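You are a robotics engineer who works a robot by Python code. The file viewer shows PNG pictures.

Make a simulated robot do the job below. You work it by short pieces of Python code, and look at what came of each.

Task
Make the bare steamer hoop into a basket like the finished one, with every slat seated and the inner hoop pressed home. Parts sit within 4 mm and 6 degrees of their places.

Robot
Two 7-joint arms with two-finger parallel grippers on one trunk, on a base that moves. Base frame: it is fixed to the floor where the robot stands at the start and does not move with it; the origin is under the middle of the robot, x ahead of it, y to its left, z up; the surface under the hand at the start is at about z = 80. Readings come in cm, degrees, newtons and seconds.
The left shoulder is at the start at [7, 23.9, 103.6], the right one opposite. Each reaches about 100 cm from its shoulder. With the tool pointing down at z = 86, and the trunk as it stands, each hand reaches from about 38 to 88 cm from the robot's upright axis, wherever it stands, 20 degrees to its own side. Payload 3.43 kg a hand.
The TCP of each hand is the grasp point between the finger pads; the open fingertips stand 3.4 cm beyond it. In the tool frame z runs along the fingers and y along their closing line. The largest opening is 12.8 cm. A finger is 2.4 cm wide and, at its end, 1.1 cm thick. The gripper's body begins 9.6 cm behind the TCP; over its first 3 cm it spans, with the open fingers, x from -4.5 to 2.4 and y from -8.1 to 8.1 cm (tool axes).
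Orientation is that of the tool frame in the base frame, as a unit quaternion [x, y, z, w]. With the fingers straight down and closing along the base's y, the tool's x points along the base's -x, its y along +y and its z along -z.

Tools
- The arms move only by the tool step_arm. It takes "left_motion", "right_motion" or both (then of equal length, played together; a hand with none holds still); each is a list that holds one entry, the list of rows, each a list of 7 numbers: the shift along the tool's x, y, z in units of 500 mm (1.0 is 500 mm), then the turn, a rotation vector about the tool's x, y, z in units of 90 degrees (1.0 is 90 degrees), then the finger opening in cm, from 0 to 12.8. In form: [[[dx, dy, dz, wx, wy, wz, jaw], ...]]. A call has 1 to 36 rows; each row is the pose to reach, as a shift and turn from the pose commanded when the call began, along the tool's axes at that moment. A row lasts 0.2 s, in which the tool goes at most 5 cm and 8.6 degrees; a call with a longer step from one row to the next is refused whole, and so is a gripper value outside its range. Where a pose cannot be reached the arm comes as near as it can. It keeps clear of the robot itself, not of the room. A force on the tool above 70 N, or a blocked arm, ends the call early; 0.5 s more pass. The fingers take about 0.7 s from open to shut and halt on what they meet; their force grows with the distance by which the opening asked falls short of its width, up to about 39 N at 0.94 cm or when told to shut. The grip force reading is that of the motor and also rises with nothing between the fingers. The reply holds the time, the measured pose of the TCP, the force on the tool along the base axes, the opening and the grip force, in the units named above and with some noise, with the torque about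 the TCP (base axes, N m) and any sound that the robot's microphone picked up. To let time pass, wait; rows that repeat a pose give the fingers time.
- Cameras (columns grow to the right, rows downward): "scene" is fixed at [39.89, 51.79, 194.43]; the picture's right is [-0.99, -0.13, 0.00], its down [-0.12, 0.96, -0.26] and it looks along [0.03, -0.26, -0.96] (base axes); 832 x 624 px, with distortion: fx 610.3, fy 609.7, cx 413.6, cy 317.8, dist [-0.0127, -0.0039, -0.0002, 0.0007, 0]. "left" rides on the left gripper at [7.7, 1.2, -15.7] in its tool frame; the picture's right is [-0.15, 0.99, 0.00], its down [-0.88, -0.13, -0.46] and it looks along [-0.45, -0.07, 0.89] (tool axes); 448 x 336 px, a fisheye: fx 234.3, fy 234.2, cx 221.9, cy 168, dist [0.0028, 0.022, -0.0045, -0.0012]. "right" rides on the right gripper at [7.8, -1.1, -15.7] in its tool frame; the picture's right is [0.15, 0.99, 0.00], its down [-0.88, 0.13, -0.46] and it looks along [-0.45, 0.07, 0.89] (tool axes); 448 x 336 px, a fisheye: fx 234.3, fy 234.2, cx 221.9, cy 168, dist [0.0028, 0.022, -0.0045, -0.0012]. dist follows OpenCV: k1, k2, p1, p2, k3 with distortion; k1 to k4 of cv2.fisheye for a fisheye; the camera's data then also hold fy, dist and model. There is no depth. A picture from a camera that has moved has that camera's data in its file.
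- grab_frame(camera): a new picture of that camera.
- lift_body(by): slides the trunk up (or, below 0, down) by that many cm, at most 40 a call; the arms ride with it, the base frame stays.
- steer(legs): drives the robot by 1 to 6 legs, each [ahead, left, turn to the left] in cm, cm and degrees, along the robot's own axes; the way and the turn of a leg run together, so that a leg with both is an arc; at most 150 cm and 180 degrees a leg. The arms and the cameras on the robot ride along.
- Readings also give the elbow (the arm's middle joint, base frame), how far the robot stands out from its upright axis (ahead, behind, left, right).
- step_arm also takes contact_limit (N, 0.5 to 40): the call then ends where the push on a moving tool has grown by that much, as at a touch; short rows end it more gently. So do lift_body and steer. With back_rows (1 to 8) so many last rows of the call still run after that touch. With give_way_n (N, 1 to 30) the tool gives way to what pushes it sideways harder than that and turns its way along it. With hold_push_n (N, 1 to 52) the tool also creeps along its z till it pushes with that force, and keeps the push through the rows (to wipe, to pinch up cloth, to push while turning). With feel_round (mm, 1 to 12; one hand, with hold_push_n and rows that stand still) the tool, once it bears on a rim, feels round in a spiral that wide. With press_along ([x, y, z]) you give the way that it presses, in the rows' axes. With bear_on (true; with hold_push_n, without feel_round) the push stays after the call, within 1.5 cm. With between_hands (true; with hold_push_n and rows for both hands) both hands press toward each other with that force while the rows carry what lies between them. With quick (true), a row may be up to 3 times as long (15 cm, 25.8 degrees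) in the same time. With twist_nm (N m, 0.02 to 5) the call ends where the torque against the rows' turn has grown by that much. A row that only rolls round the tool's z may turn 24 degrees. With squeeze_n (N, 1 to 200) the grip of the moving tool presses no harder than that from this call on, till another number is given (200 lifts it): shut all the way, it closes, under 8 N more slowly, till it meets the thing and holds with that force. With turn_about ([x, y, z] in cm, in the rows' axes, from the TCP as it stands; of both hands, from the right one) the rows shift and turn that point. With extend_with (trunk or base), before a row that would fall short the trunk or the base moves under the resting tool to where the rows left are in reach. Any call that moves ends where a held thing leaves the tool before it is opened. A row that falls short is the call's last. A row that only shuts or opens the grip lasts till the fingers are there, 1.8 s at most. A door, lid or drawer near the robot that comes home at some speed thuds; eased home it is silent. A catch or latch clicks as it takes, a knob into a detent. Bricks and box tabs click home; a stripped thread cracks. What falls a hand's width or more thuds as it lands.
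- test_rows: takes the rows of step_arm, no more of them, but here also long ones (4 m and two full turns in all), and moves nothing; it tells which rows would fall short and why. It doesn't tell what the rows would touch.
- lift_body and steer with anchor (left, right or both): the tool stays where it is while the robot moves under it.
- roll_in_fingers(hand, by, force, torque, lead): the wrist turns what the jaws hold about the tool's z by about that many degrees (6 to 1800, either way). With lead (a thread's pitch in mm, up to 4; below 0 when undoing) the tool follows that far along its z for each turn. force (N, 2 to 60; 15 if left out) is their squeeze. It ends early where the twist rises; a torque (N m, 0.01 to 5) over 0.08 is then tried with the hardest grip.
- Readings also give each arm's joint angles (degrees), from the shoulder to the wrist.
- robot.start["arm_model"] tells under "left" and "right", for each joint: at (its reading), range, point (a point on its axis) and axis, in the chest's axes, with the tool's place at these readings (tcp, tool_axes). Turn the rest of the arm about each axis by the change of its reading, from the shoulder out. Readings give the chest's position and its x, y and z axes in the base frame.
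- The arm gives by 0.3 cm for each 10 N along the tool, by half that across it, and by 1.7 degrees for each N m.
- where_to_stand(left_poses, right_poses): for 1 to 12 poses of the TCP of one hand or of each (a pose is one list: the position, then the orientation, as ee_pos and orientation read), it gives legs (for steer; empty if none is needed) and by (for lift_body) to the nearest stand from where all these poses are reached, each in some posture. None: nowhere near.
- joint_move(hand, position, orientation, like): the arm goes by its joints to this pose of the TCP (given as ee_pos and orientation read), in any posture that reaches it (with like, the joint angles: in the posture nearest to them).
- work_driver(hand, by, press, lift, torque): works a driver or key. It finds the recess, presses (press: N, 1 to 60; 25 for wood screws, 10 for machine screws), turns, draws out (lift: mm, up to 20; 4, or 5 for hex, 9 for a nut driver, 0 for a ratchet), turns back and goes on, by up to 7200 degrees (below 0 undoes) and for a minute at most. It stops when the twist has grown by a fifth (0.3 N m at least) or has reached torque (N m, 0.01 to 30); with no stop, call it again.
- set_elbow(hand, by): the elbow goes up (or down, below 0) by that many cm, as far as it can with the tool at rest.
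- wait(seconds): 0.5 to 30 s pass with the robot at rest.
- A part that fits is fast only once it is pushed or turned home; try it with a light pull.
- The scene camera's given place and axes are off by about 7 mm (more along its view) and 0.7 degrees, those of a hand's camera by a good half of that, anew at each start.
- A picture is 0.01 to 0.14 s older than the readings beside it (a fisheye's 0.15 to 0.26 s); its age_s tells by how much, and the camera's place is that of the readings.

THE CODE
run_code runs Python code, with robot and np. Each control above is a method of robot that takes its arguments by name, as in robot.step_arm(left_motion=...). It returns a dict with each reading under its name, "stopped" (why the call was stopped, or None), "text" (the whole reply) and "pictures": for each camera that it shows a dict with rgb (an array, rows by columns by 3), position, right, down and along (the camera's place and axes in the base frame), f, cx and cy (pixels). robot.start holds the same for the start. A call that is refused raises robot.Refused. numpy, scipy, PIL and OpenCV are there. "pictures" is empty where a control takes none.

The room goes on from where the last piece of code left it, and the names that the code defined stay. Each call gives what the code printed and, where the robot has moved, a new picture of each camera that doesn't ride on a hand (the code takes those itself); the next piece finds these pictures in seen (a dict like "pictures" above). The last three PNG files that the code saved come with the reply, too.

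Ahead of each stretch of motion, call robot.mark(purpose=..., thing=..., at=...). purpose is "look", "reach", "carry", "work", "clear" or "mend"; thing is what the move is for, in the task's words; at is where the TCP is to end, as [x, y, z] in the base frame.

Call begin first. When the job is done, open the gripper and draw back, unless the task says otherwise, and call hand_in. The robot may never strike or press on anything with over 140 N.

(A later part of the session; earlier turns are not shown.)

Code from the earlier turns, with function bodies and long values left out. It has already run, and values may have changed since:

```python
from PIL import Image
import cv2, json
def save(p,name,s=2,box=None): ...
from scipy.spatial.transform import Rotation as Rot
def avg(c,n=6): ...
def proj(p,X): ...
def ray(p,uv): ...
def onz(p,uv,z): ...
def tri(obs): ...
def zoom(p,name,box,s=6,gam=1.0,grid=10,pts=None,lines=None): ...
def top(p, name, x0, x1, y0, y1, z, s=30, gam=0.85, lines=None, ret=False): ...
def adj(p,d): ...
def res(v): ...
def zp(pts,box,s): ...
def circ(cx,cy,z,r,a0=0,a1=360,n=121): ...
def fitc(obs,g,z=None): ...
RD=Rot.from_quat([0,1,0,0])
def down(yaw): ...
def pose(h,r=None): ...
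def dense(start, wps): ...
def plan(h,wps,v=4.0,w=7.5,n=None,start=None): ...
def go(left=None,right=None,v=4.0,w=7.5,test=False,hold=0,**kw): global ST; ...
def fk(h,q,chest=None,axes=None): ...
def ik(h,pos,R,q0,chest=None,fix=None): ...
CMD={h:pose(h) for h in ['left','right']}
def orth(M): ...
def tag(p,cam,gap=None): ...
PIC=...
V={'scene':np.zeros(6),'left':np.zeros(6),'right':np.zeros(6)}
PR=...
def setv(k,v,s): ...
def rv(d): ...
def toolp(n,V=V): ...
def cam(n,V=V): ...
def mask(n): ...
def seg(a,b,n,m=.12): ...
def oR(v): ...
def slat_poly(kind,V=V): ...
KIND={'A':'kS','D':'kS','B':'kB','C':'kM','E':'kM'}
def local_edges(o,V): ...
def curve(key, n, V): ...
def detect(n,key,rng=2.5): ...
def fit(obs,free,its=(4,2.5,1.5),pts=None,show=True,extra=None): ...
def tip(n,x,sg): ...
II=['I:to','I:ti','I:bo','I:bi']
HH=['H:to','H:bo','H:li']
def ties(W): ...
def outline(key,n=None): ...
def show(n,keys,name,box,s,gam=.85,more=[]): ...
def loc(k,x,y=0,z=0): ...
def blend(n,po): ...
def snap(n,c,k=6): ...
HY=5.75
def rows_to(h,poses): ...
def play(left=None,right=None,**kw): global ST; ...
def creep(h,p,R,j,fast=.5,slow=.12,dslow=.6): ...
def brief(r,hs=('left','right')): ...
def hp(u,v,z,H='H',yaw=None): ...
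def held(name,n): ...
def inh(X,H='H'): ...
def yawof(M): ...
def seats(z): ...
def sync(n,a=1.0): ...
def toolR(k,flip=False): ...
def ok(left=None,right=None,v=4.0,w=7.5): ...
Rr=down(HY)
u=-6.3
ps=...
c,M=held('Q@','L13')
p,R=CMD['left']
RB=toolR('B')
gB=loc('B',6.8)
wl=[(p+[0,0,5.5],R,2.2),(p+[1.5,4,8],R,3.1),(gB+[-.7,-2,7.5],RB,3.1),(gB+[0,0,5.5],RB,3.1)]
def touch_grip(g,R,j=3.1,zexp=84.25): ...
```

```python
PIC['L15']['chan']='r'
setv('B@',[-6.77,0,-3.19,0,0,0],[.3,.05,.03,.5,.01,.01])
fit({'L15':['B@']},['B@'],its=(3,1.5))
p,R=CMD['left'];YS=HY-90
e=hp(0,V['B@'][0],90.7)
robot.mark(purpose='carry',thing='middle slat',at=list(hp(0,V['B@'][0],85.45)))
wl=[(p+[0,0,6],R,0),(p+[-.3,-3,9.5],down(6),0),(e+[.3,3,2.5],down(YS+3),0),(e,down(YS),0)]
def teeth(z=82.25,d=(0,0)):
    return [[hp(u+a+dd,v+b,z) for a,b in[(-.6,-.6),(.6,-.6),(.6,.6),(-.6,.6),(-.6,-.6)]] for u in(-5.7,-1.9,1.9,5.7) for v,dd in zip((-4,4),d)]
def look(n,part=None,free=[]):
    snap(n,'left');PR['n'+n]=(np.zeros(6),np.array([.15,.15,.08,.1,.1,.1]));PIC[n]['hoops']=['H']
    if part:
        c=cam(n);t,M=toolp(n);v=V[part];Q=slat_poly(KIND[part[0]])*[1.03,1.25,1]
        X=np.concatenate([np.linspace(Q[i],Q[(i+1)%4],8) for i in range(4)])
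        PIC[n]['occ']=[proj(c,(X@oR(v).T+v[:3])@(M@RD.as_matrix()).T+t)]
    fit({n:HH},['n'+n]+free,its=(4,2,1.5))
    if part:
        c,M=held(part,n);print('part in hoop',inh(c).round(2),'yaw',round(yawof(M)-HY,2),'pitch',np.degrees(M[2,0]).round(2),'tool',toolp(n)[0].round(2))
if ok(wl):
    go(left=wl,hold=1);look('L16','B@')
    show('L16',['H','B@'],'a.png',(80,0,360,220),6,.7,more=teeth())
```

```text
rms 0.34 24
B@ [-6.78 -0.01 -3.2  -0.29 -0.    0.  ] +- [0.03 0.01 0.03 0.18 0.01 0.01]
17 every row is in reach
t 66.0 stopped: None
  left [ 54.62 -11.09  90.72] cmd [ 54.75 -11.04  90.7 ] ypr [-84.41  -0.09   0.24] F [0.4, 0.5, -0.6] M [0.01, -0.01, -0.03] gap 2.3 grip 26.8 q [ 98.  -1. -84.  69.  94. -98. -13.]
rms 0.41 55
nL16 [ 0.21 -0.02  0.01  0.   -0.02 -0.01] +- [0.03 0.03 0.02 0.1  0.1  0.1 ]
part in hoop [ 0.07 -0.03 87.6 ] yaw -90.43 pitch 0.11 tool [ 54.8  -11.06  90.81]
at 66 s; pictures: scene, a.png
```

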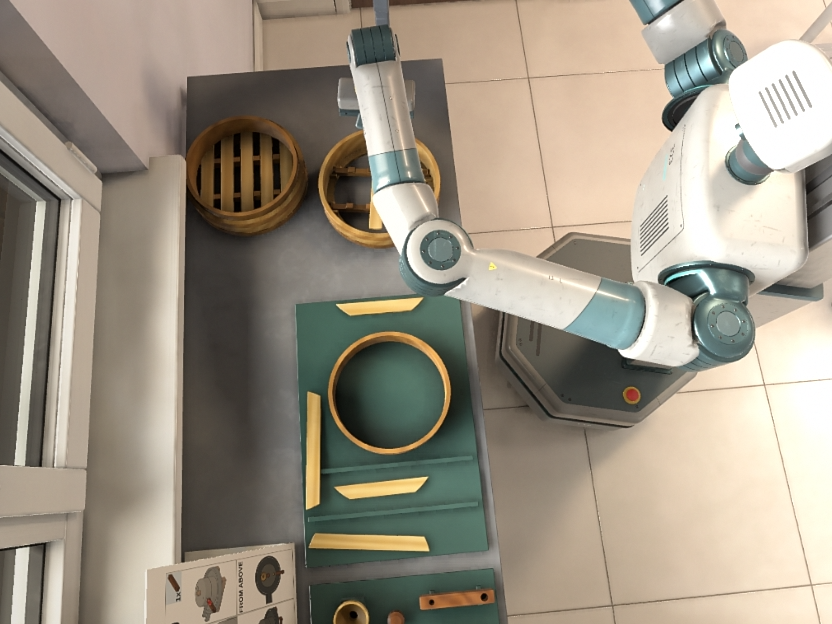

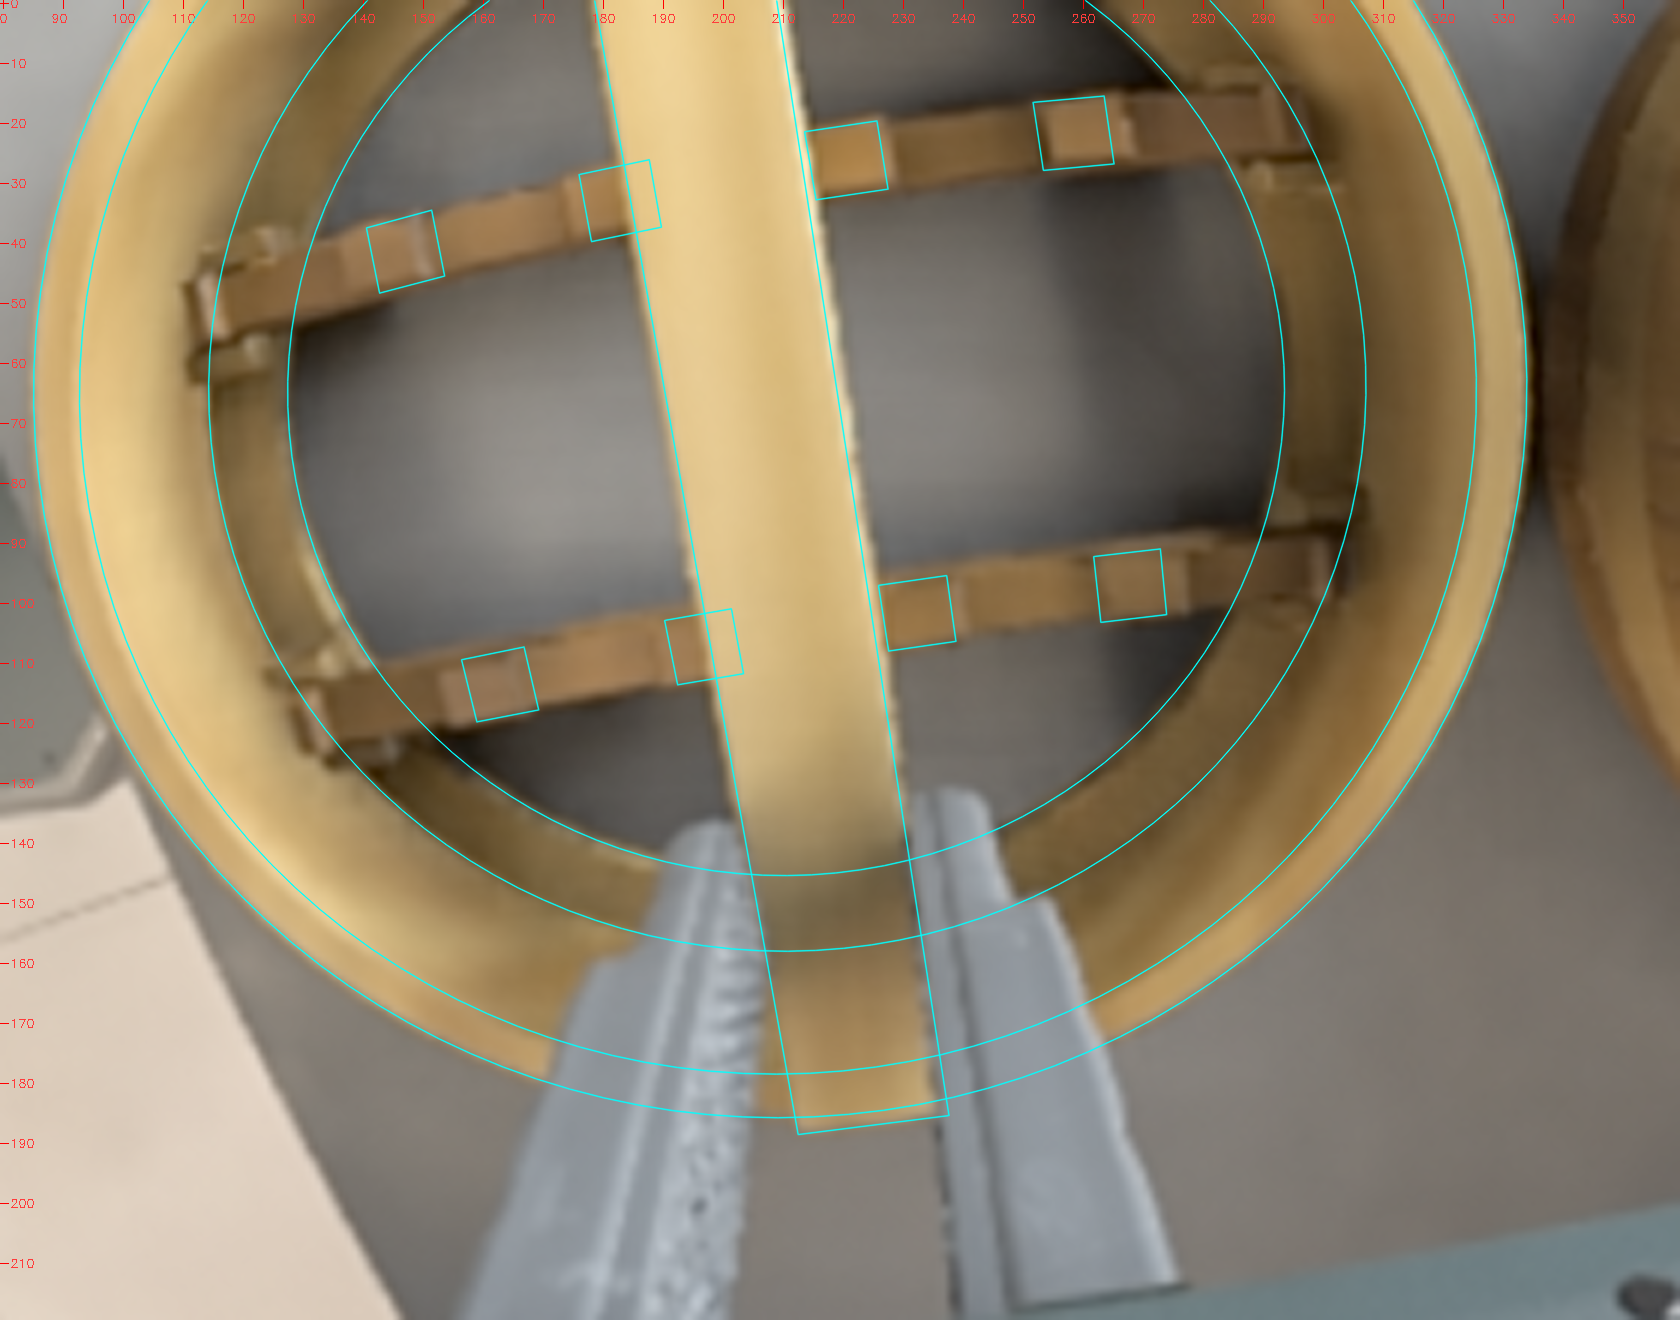

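```python
def htop(n,name,z,s=55,u0=-12.5,u1=12.5,v0=-12.5,v1=12.5,gam=.7,lines=None):
    # hoop frame: right=+u, up=+v
    c=cam(n);us=np.arange(u0,u1,1/s);vs=np.arange(v1,v0,-1/s);U,W=np.meshgrid(us,vs);a=np.radians(HY)
    X=np.stack([V['H'][0]+U*np.cos(a)-W*np.sin(a),V['H'][1]+U*np.sin(a)+W*np.cos(a),np.full_like(U,z)],-1)
    uv=proj(c,X).astype(np.float32);im=cv2.remap(np.asarray(c['rgb'],np.float32),uv[...,0],uv[...,1],cv2.INTER_CUBIC)
    im=(255*(np.clip(im,0,255)/255)**gam).astype(np.uint8).copy()
    for u in range(int(np.ceil(u0)),int(u1)+1):
        x=int(round((u-u0)*s));cv2.line(im,(x,0),(x,8),(255,0,0),1);cv2.putText(im,str(u),(x-6,20),0,.4,(255,40,40),1)
    for v in range(int(np.ceil(v0)),int(v1)+1):
        y=int(round((v1-v)*s));cv2.line(im,(0,y),(8,y),(255,0,0),1);cv2.putText(im,str(v),(10,y+4),0,.4,(255,40,40),1)
    for L in lines or []:
        L=np.array(L,float);cv2.polylines(im,[np.round(np.stack([(L[:,0]-u0)*s,(v1-L[:,1])*s],-1)*16).astype(np.int32)],False,(0,255,255),1,cv2.LINE_AA,4)
    Image.fromarray(im).save(name)
PITCH=4.0
def ticks(): return [[(k*PITCH+e,v+a),(k*PITCH+e,v+a*1.8)] for k in range(-2,3) for e in(-1.3,1.3) for v in(-4,4) for a in(-.7,.7)]
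htop('L16','a.png',82.25,70,-11.5,11.5,-6,6,lines=ticks())
snap('R16','right');snap('S16','scene');PIC['R16']['holder']='L16';PIC['S16']['holder']='L16'
PIC['R16']['hoops']=['H'];fit({'R16':['H:to','H:bo']},['nR16'],its=(2,1.5))
show('R16',['H','B@'],'b.png',(295,50,448,200),8,.7);show('S16',['H','B@'],'c.png',(335,180,435,255),10,.7)
```

```text
rms 0.29 37
nR16 [-0.01  0.03  0.02  0.05  0.02  0.01] +- [0.05 0.05 0.05 0.07 0.09 0.08]
at 66 s; pictures: a.png, b.png, c.png
```

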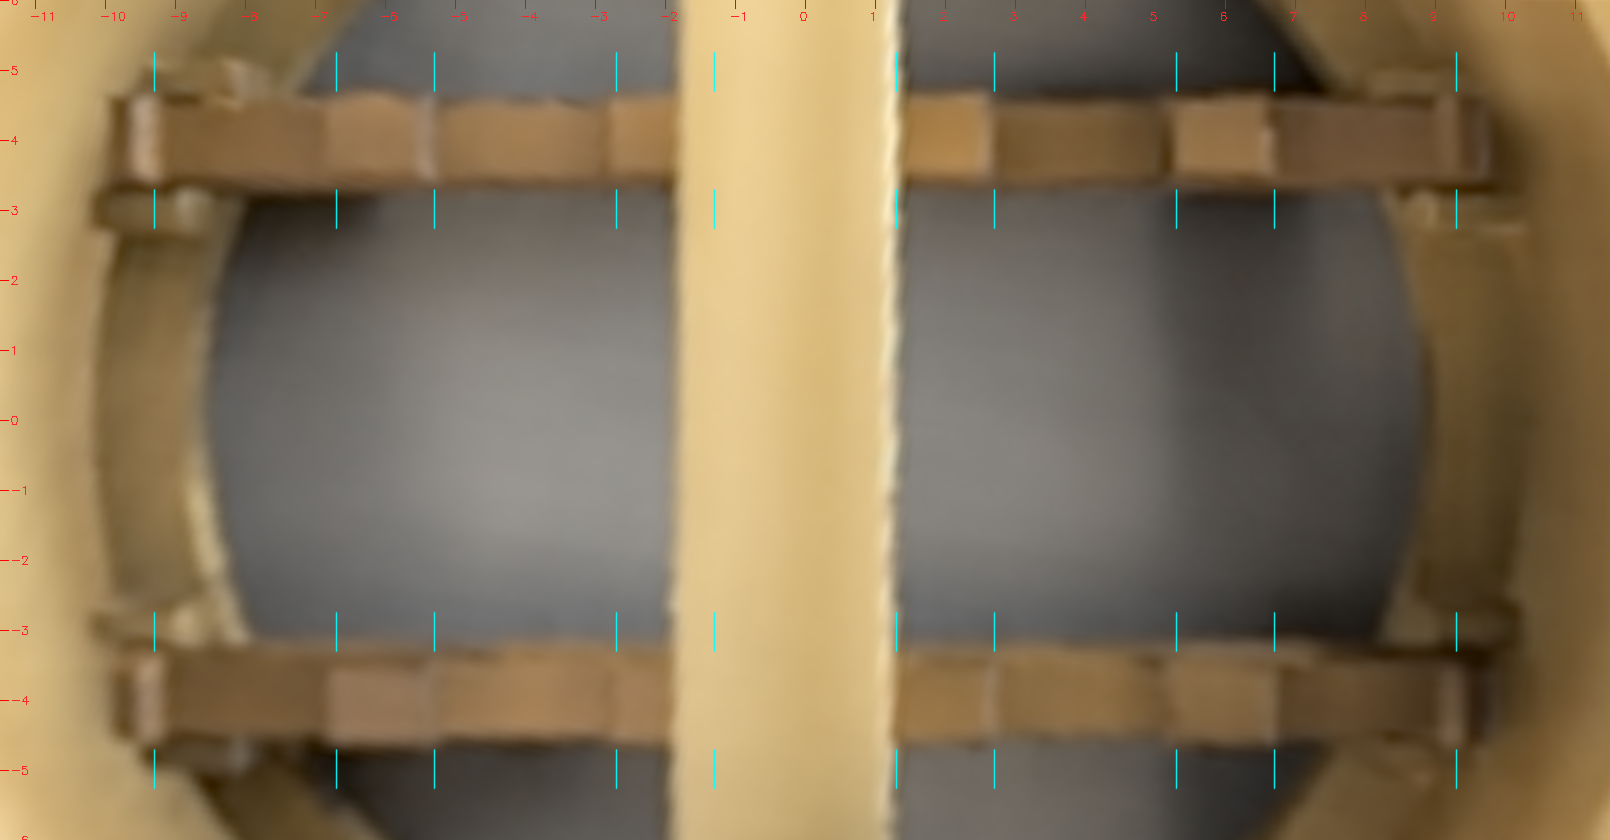

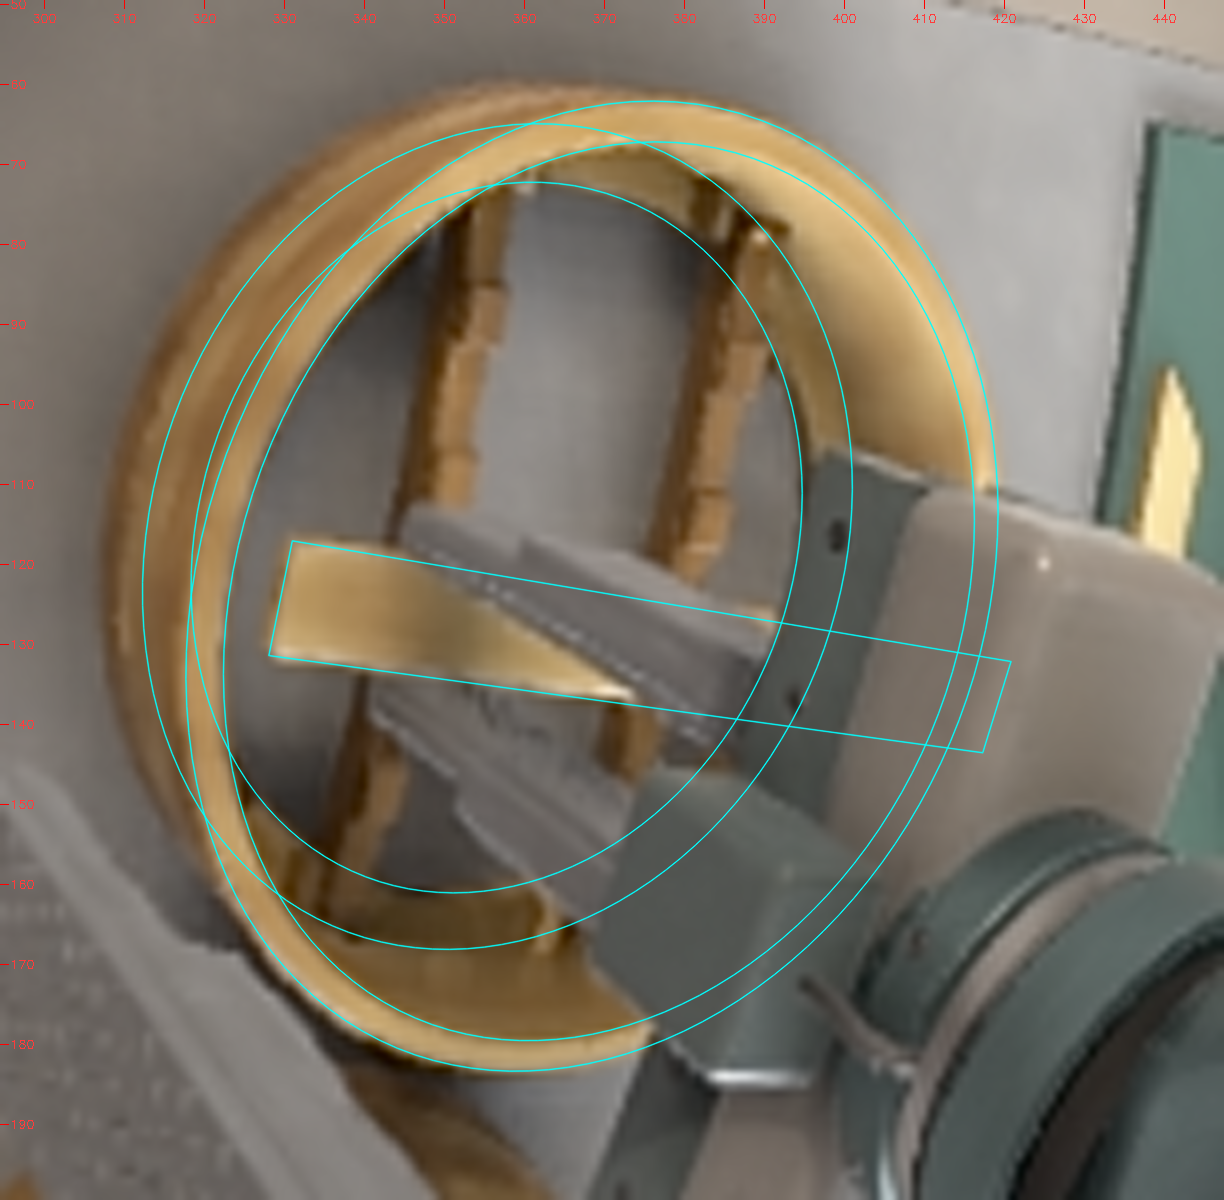

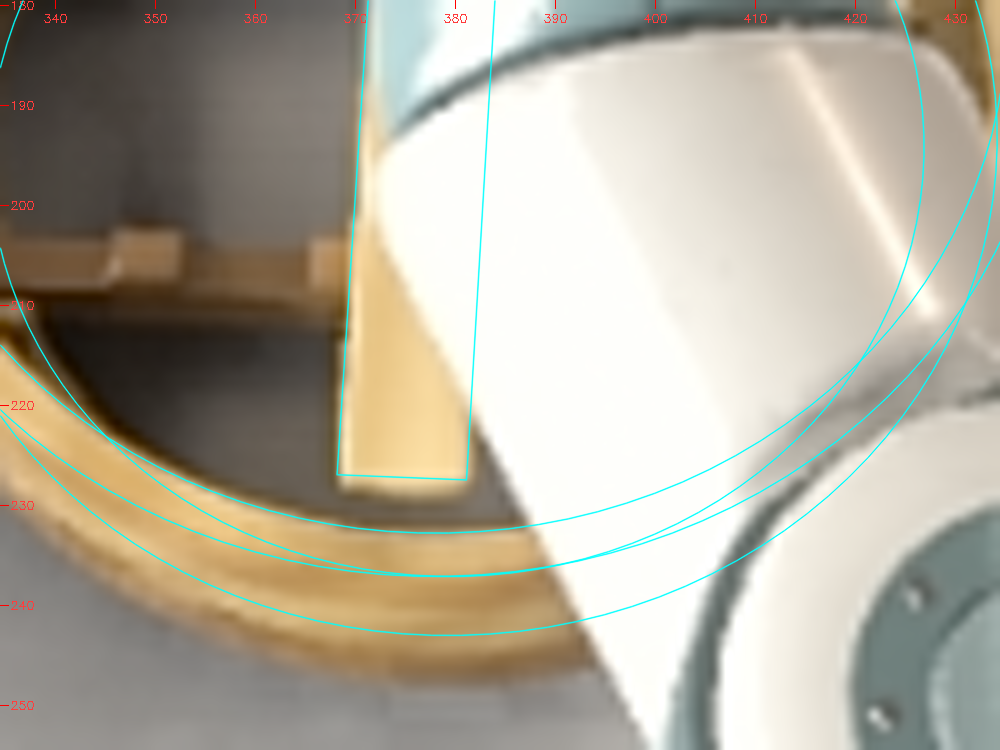

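```python
def target(part,u,v,z,yaw):
    # tool pose which puts the held part's middle at (u,v) with this yaw in the hoop
    w=V[part];R=Rot.from_euler('z',HY+yaw,degrees=True).as_matrix()@oR(w).T
    t=hp(u,v,0)-R@w[:3];t[2]=z;return t,Rot.from_matrix(R)*RD
def fullsync(n):
    t,M=toolp(n);CMD['left']=(t,Rot.from_matrix(M))
fullsync('L16')
t,R=target('B@',-.02,0,86.6,-89.85)
ps=creep('left',t,R,0,fast=.3,dslow=.2,slow=.2)
r=play(left=ps+[ps[-1]],contact_limit=2)
look('L17','B@')
show('L17',['H','B@'],'a.png',(60,0,380,220),5,.7)
htop('L17','b.png',82.25,70,-11.5,11.5,-6,6,lines=ticks())
```

```text
t 69.3 stopped: None
  left [ 54.73 -11.06  86.45] cmd [ 54.79 -11.04  86.6 ] ypr [-83.84  -0.06  -0.41] F [0.1, 0.0, 0.6] M [0.01, 0.02, -0.02] gap 2.3 grip 26.8 q [ 95.  -1. -86.  70.  94. -95. -12.]
rms 0.47 48
nL17 [ 0.02 -0.03  0.12  0.02  0.   -0.  ] +- [0.02 0.03 0.02 0.1  0.1  0.1 ]
part in hoop [-0.07 -0.07 83.41] yaw -89.89 pitch 0.1 tool [ 54.76 -11.1   86.62]
at 69 s; pictures: scene, a.png, b.png
```

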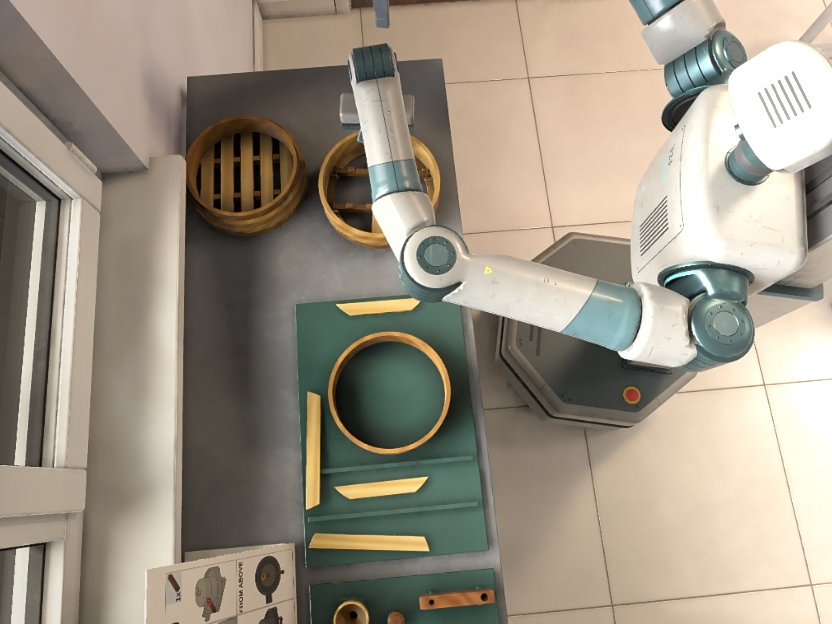

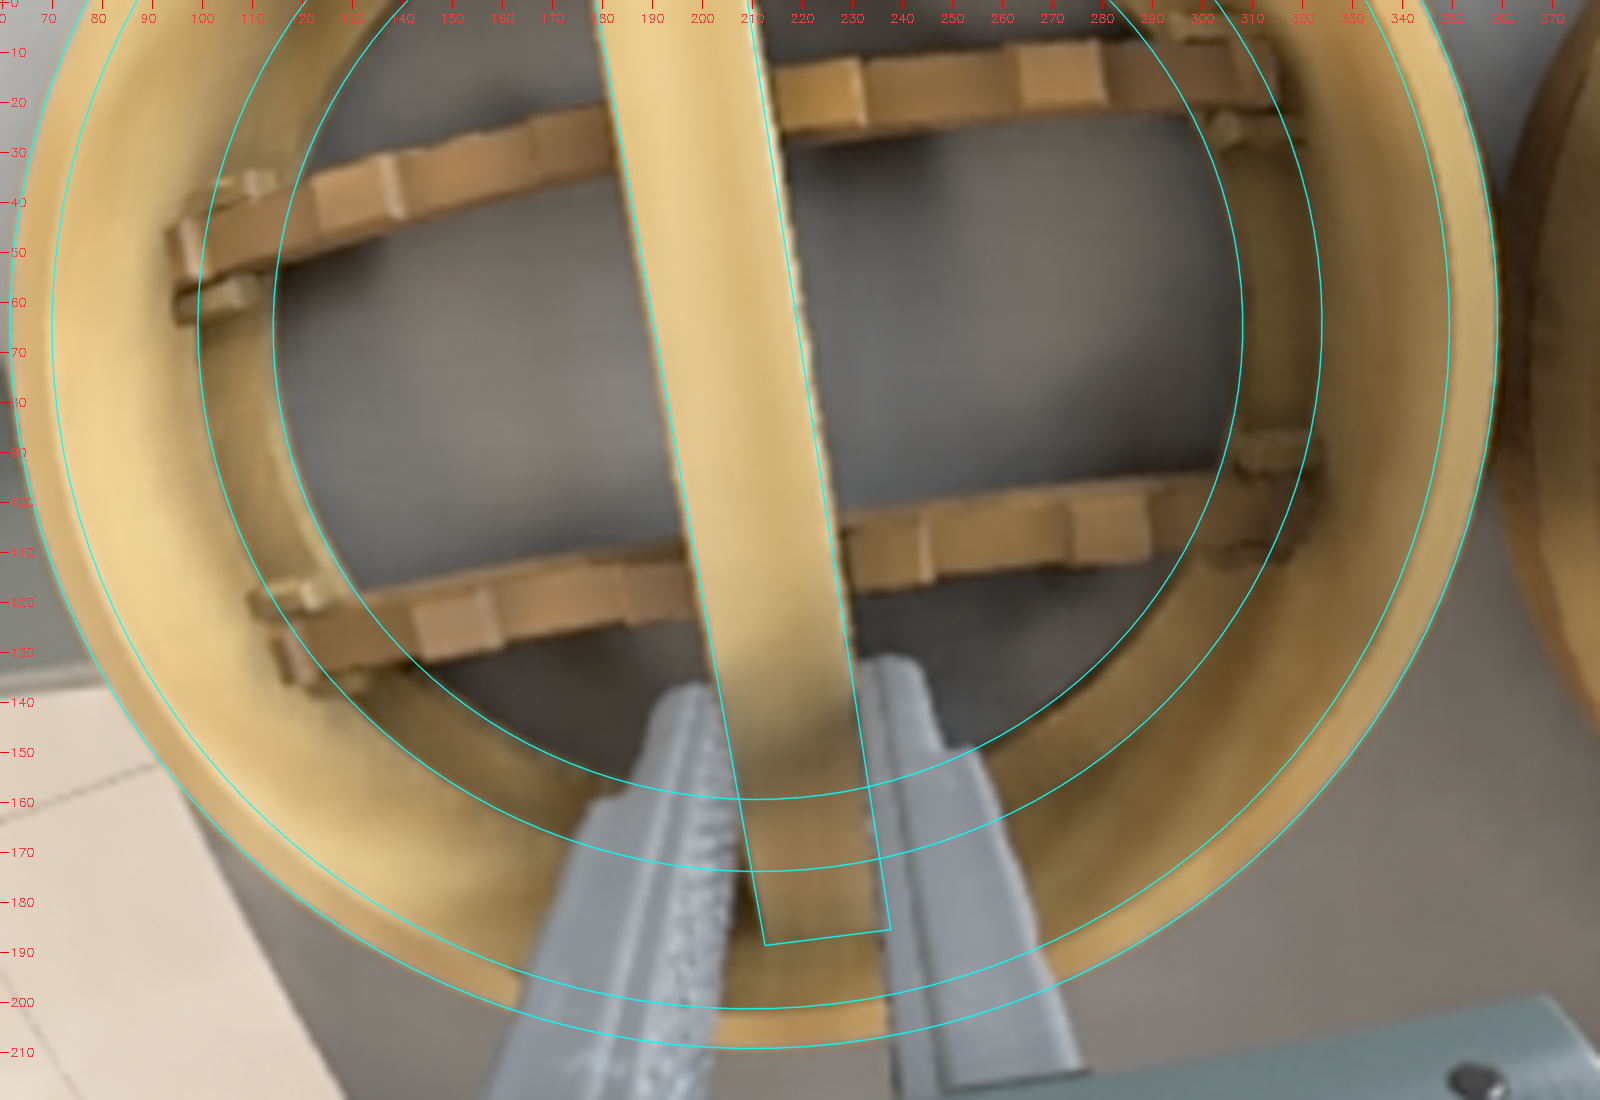

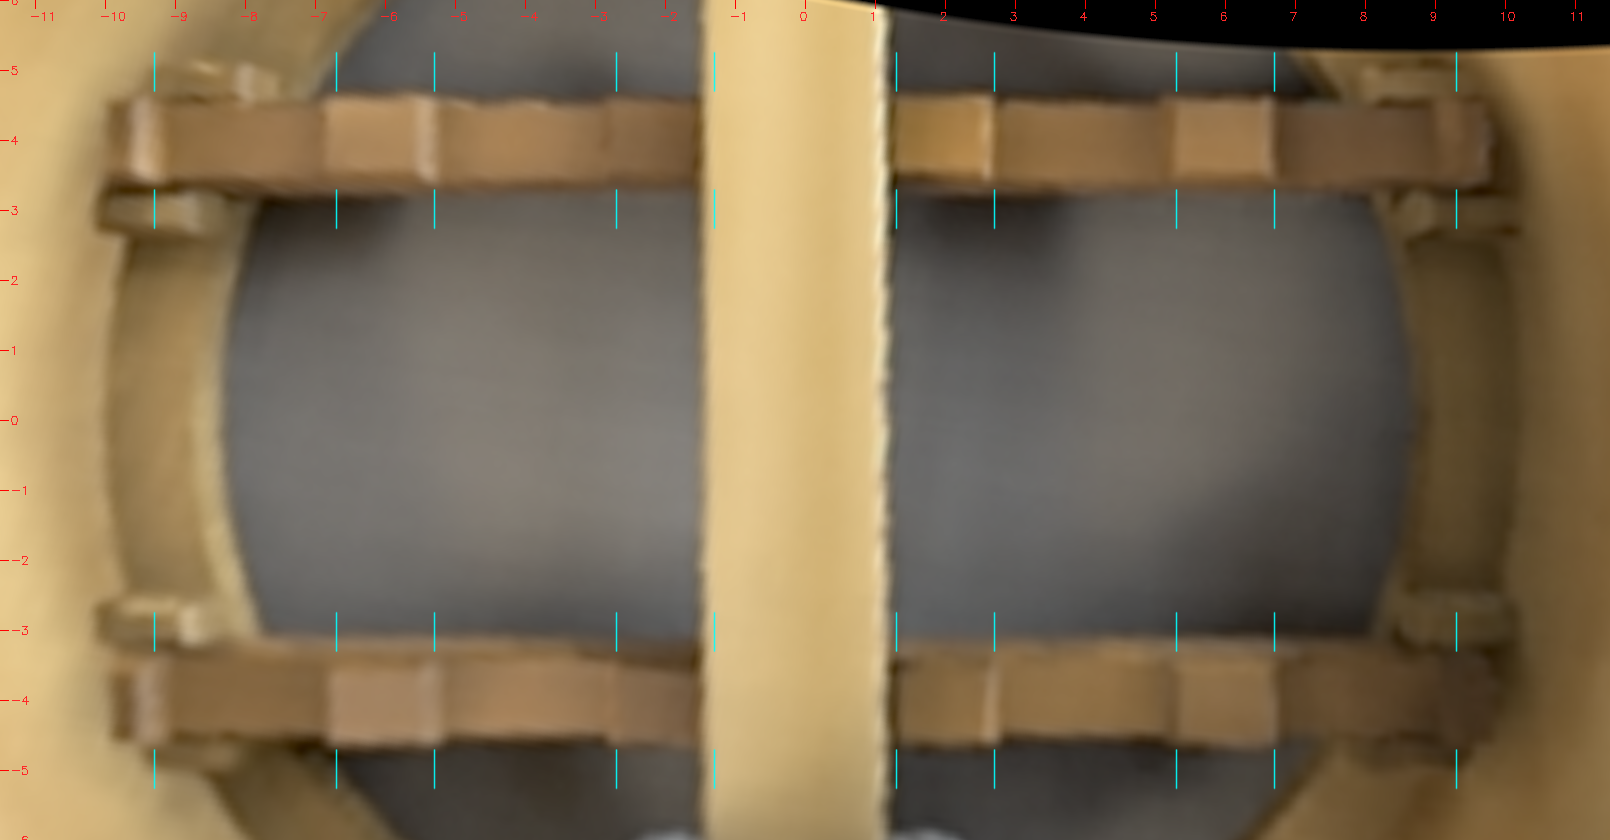

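```python
p,R=CMD['left'];q=p+[0,.04,0];q[2]=84.95
r=play(left=creep('left',q,R,0,fast=.2,dslow=1.3,slow=.13),contact_limit=4)
CMD['left']=(np.r_[q[:2],r['left_ee_pos'][2]],R)
look('L18','B@')
show('L18',['B@'],'a.png',(60,0,380,220),5,.7)
htop('L18','b.png',82.25,70,-11.5,11.5,-6,6,lines=ticks())
```

```text
t 71.6 stopped: stopped in row 9 (left hand): the force on the tool changed by as much as was asked; the commanded pose now lies on the row's line, as far along as the tool got
  left [ 54.67 -11.09  85.59] cmd [ 54.67 -11.09  85.59] ypr [-83.92   0.09  -0.24] F [0.5, -0.8, 0.7] M [0.09, 0.02, -0.02] gap 2.3 grip 26.8 q [ 94.  -1. -87.  71.  93. -94. -12.]
   stopped in row 9 (left hand) the force on the tool changed by as much as was asked; the commanded pose now lies on the row's line, as far along as the tool got
rms 0.48 50
nL18 [ 0.16  0.02  0.04  0.01 -0.01 -0.01] +- [0.02 0.03 0.02 0.1  0.1  0.1 ]
part in hoop [-0.03  0.04 82.49] yaw -89.96 pitch -0.09 tool [ 54.77 -11.01  85.67]
at 72 s; pictures: scene, a.png, b.png
```

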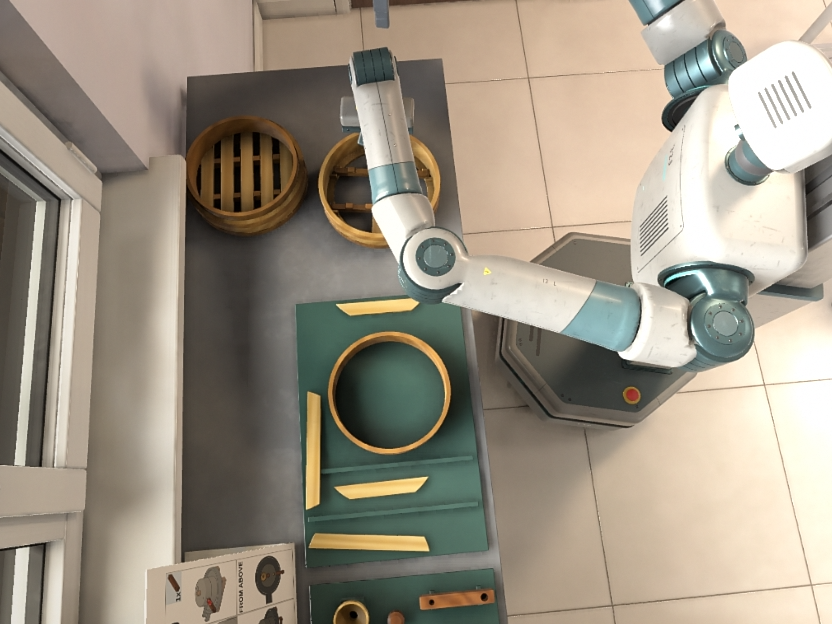

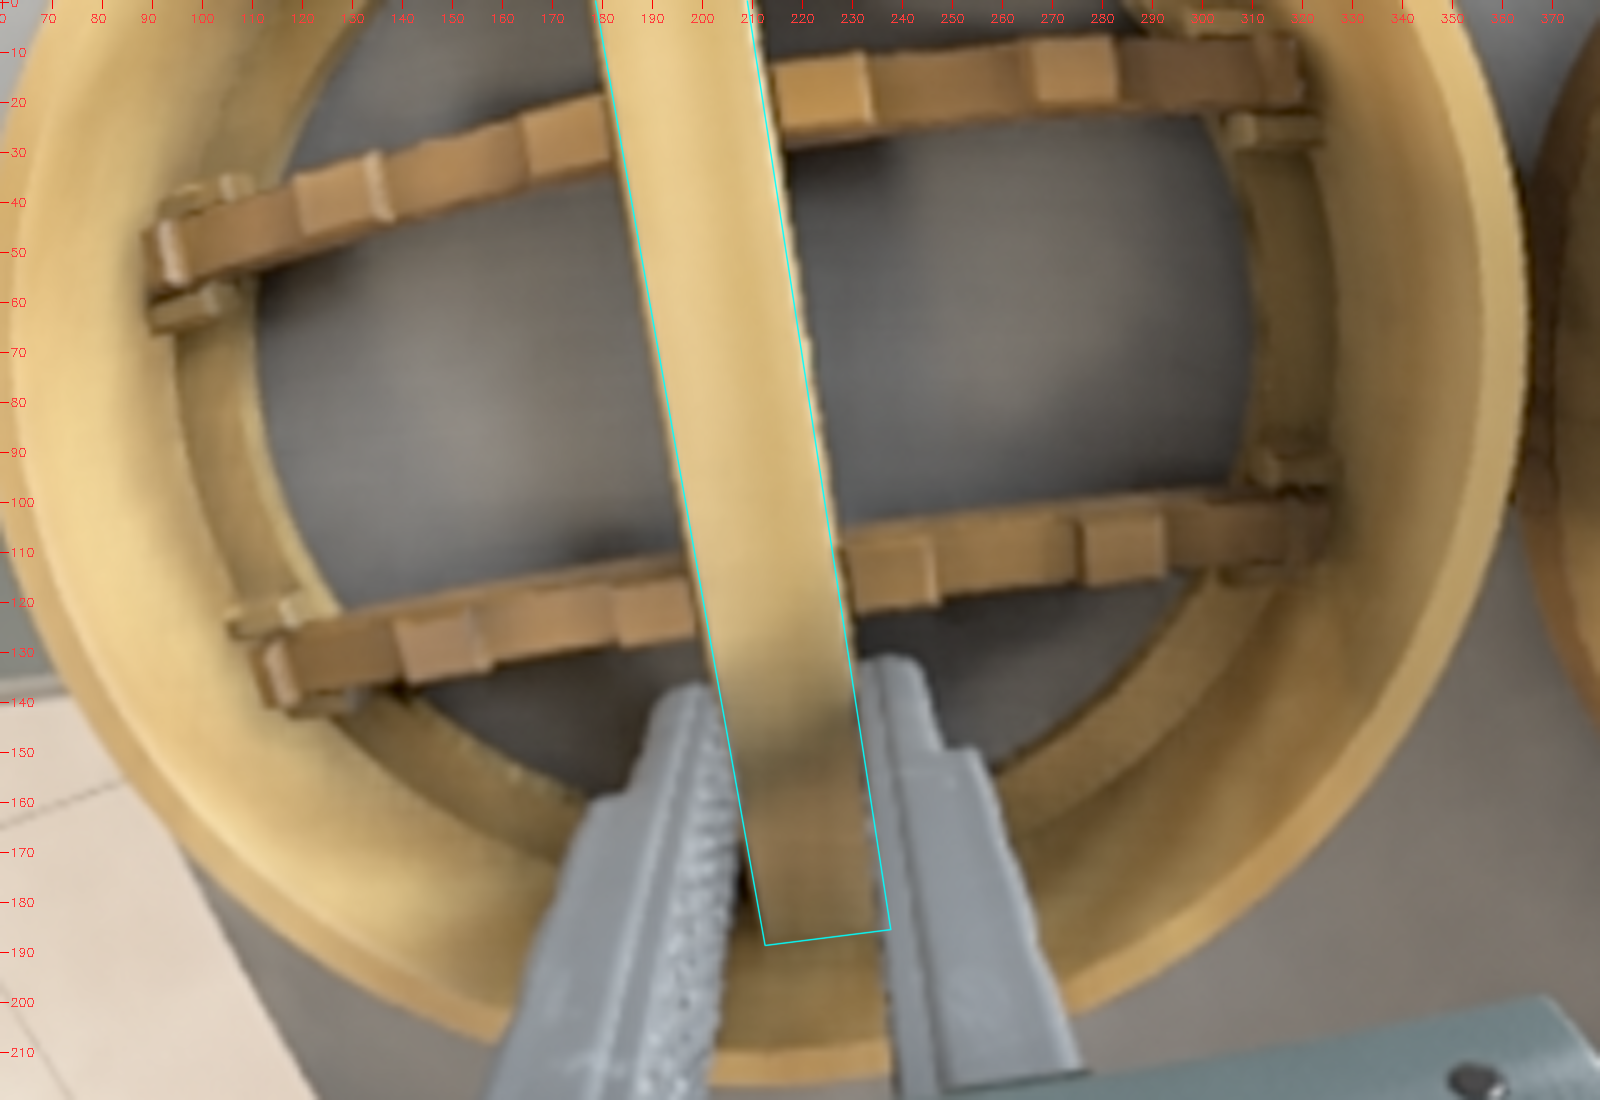

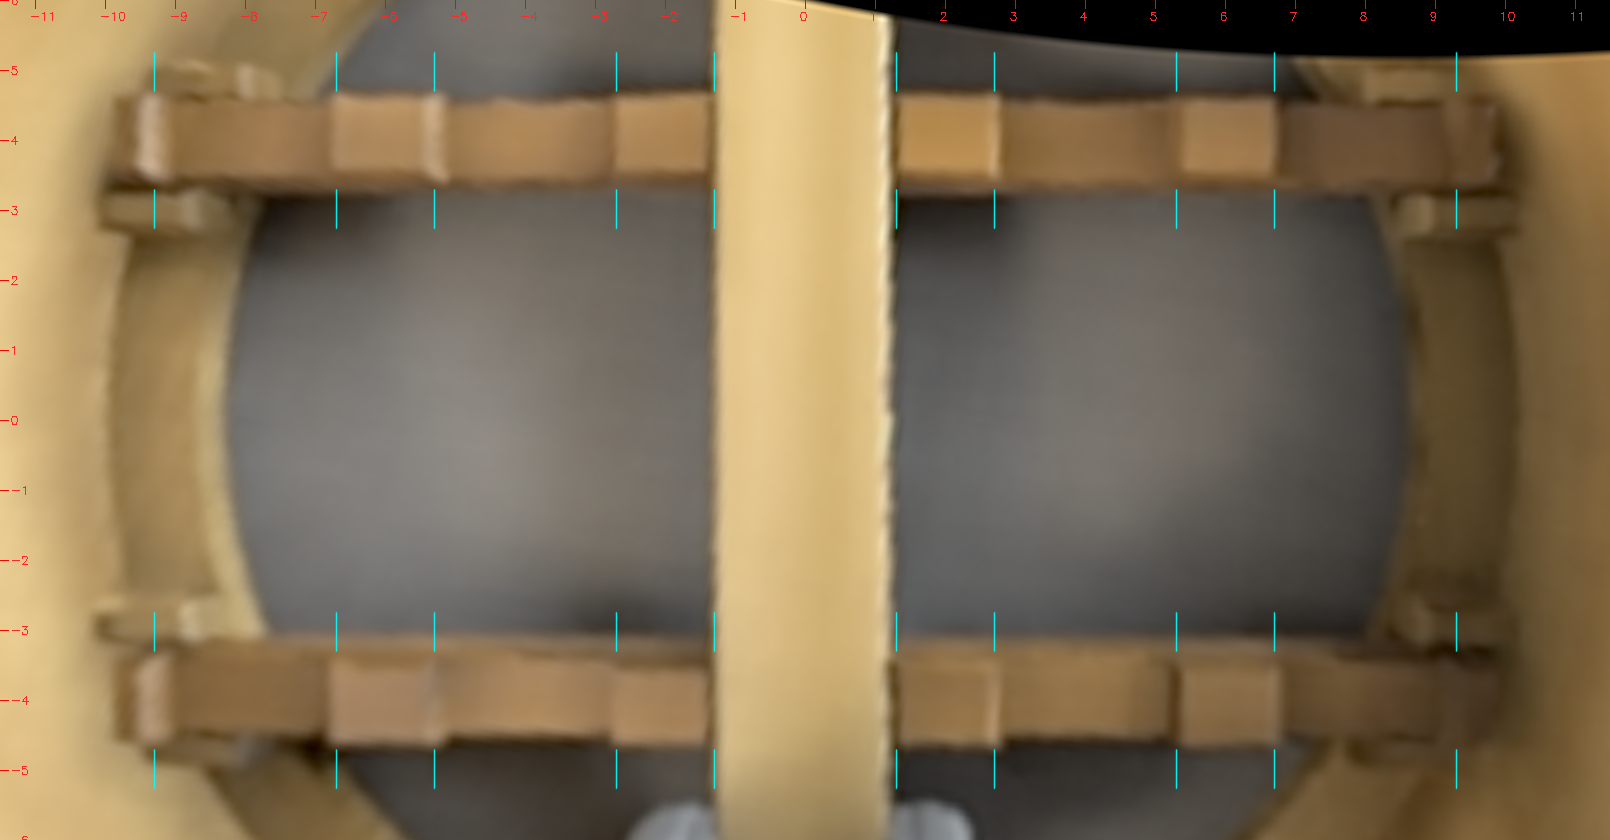

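```python
def release(thing,j=2.9):
    p,R=CMD['left']
    robot.mark(purpose='clear',thing=thing,at=list(p+[0,0,7]))
    r=play(left=[(p,R,j),(p,R,j),(p+[0,0,.6],R,j),(p+[0,0,1.6],R,j)])
    return p,R
sync('L18',.8)
p,R=release('middle slat',3.1)
RC=toolR('C',True);gC=loc('C',1.0,0,2.95);hv=loc('C',1.0,0,8.2)
wl=[(p+[0,0,5.5],R,3.1),(p+[.3,5,8],R,3.6),(hv+[0,-4,2.5],RC,3.6),(hv,RC,3.6)]
robot.mark(purpose='reach',thing='second slat',at=list(gC))
def lookmat(n,k,others):
    snap(n,'left');PR['n'+n]=(np.zeros(6),np.array([.15,.15,.08,.1,.1,.1]))
    fit({n:[k]+others},['n'+n],its=(4,1.5),show=False);a=toolp(n)[0]
    fit({n:[k]},['n'+n],its=(2.5,1.5));print('shift by part only',(toolp(n)[0]-a).round(2),'edges',detect(n,k,1.5)[0].sum())
    print('tool in part',(oR(V[k]).T@(toolp(n)[0]-V[k][:3])).round(2))
if ok(wl):
    go(left=wl,hold=1);lookmat('L19','C',['D','M']+II)
    show('L19','CDI','a.png',(60,0,400,240),4.5,.8)
    print([round(np.linalg.norm(loc('C',x,1.2)[:2]-V['I'][:2])-10.95,2) for x in(-.2,2.2)])
```

```text
t 72.8 stopped: None
  left [ 54.86 -10.9   87.08] cmd [ 54.78 -11.    87.25] ypr [-83.92   0.18  -0.31] F [-0.6, -0.1, 0.0] M [0.01, -0.01, 0.01] gap 3.07 grip 0.1 q [ 95.  -1. -86.  70.  94. -96. -12.]
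18 every row is in reach
t 77.6 stopped: None
  left [58.3  48.57 89.76] cmd [58.37 48.51 89.87] ypr [-80.35   2.77  -0.09] F [0.2, 0.4, -0.1] M [0.01, -0.03, 0.01] gap 3.57 grip 0.1 q [  96.   53.  -84.   74.   88. -103.  -60.]
rms 0.35 42
nL19 [ 0.09  0.07 -0.02  0.01 -0.01  0.04] +- [0.02 0.03 0.05 0.1  0.1  0.07]
shift by part only [ 0.    0.01 -0.  ] edges 36
tool in part [1.14 0.04 8.1 ]
[np.float64(4.87), np.float64(6.37)]
at 78 s; pictures: scene, a.png
```

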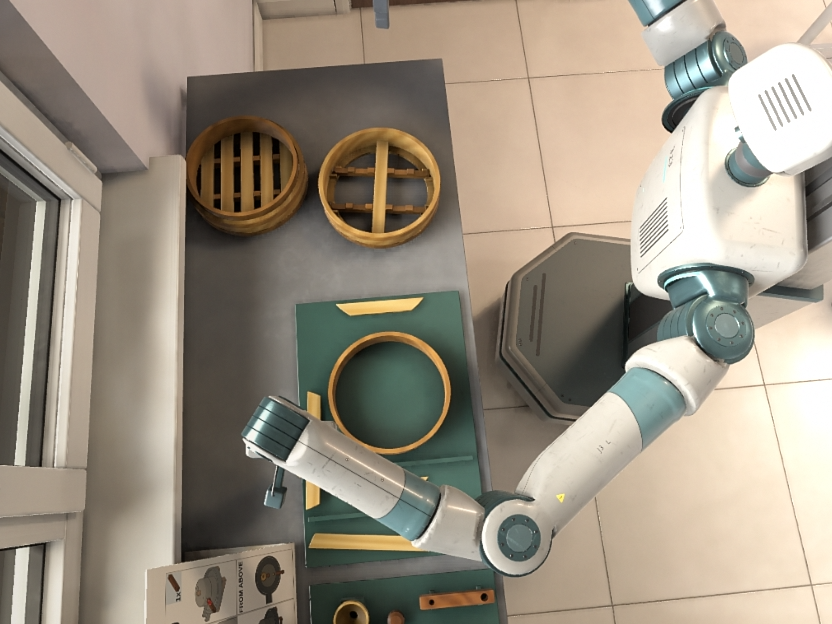

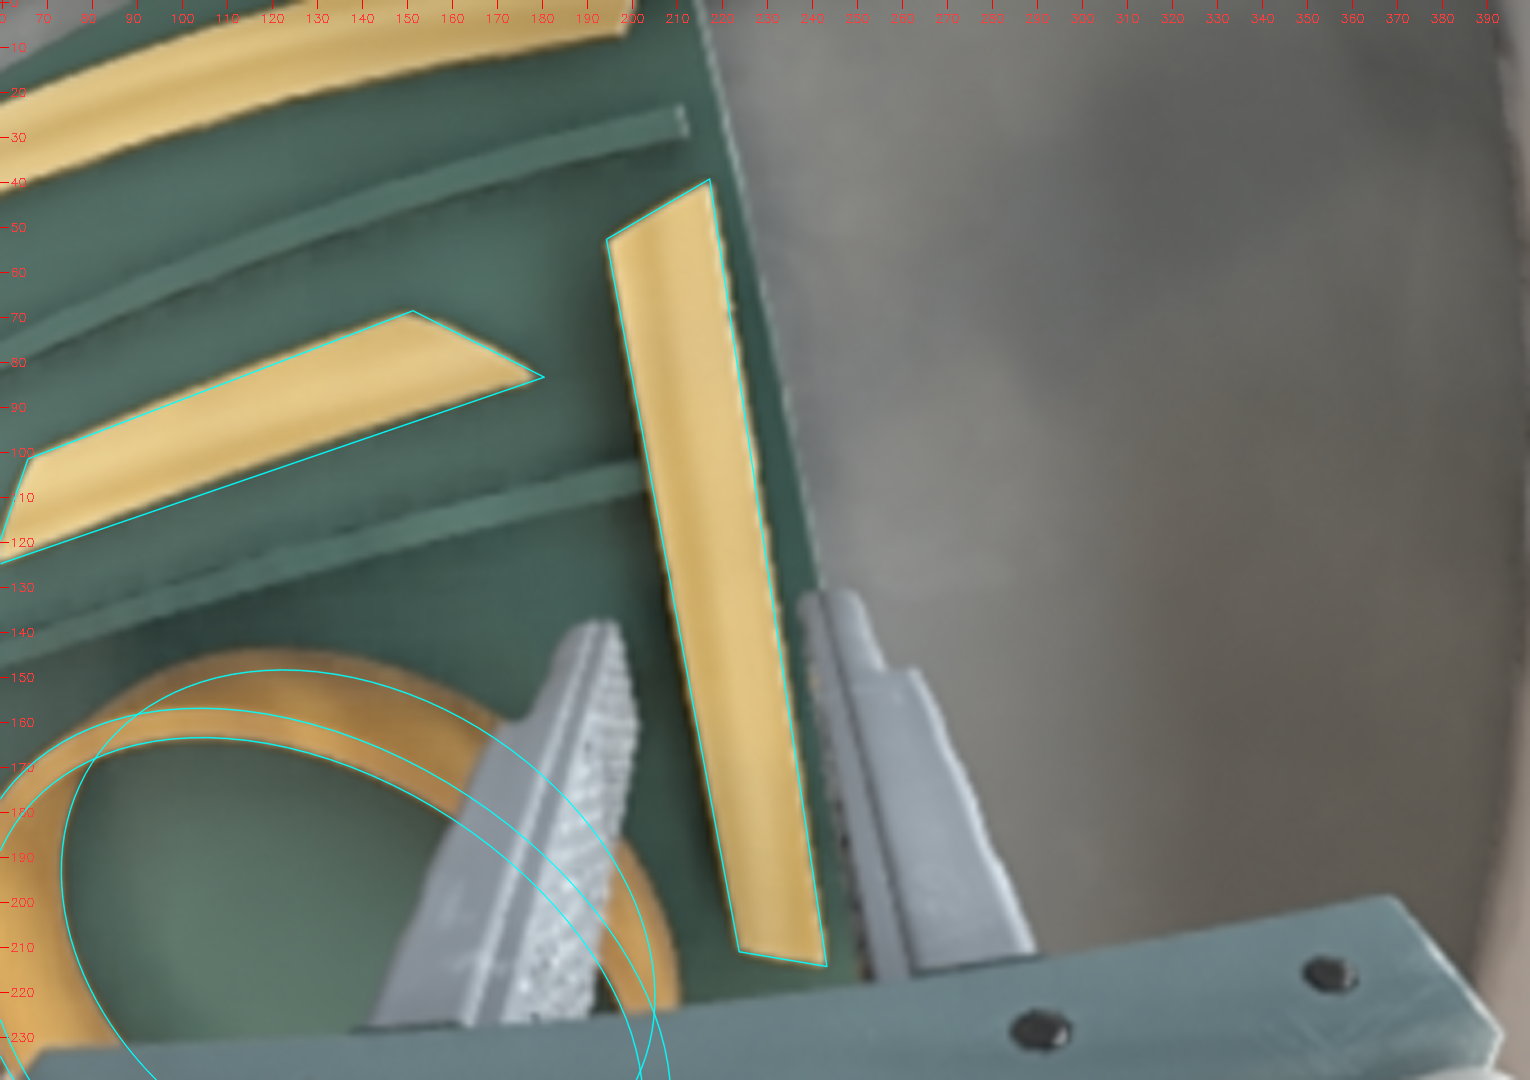

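```python
sync('L19')
r=play(left=creep('left',gC,RC,3.6,dslow=.3,slow=.3),contact_limit=3)
assert not r['stopped']
r=play(left=[(gC,RC,0)]*2,squeeze_n=30);assert 2<r['left_finger_gap']<2.55
def inhand(n,name,v):
    snap(n,'left');PIC[n]['chan']='r';PIC[n]['hoops']=[];setv(name,v,[.3,.05,.05,.5,.01,.01]);fit({n:[name]},[name],its=(4,1.5))
inhand('L20','C@',[1,0,-2.95,180,0,0])
p,R=CMD['left'];e,Re=target('C@',-3.3,0,90.4,90)
robot.mark(purpose='carry',thing='second slat',at=list(target('C@',-4,0,85.4,90)[0]))
wl=[(p+[0,0,6],R,0),(p+[-.3,-4,9.5],R,0),(e+[.5,4,2.5],Re,0),(e,Re,0)]
if ok(wl):
    go(left=wl,hold=1);look('L21','C@')
    show('L21',['H','C@'],'a.png',(100,0,380,230),6,.7)
    htop('L21','b.png',82.25,70,-11.5,11.5,-6,6,lines=ticks())
```

```text
t 80.2 stopped: None
  left [58.34 48.73 84.6 ] cmd [58.32 48.79 84.63] ypr [-79.94   3.43  -0.19] F [0.6, 0.3, 0.5] M [0.01, -0.02, 0.0] gap 3.57 grip 0.0 q [ 93.  54. -87.  76.  87. -98. -58.]
t 81.5 stopped: None
  left [58.23 48.66 84.69] cmd [58.32 48.79 84.63] ypr [-79.94   3.26  -0.04] F [-0.1, -0.1, 0.0] M [0.01, 0.0, 0.0] gap 2.3 grip 26.6 q [ 93.  54. -86.  76.  87. -98. -58.]
   left_mean force [-0.06, -0.34, 0.37]
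   right_mean force [-0.14, 0.19, -0.24]
rms 0.33 23
C@ [  0.76  -0.02  -2.94 179.6   -0.     0.  ] +- [0.02 0.02 0.05 0.13 0.01 0.01]
17 every row is in reach
t 86.1 stopped: None
  left [50.72 -4.07 90.22] cmd [50.72 -3.87 90.4 ] ypr [-83.51   0.33  -0.14] F [1.1, 0.2, 0.7] M [0.0, -0.03, 0.02] gap 2.3 grip 26.4 q [100.  10. -87.  88.  99. -95.  -5.]
rms 0.37 59
nL21 [ 0.15 -0.06  0.07 -0.01 -0.02 -0.  ] +- [0.02 0.02 0.02 0.1  0.09 0.1 ]
part in hoop [-3.26 -0.17 87.38] yaw 90.32 pitch 0.33 tool [50.77 -4.05 90.33]
at 86 s; pictures: scene, a.png, b.png
```

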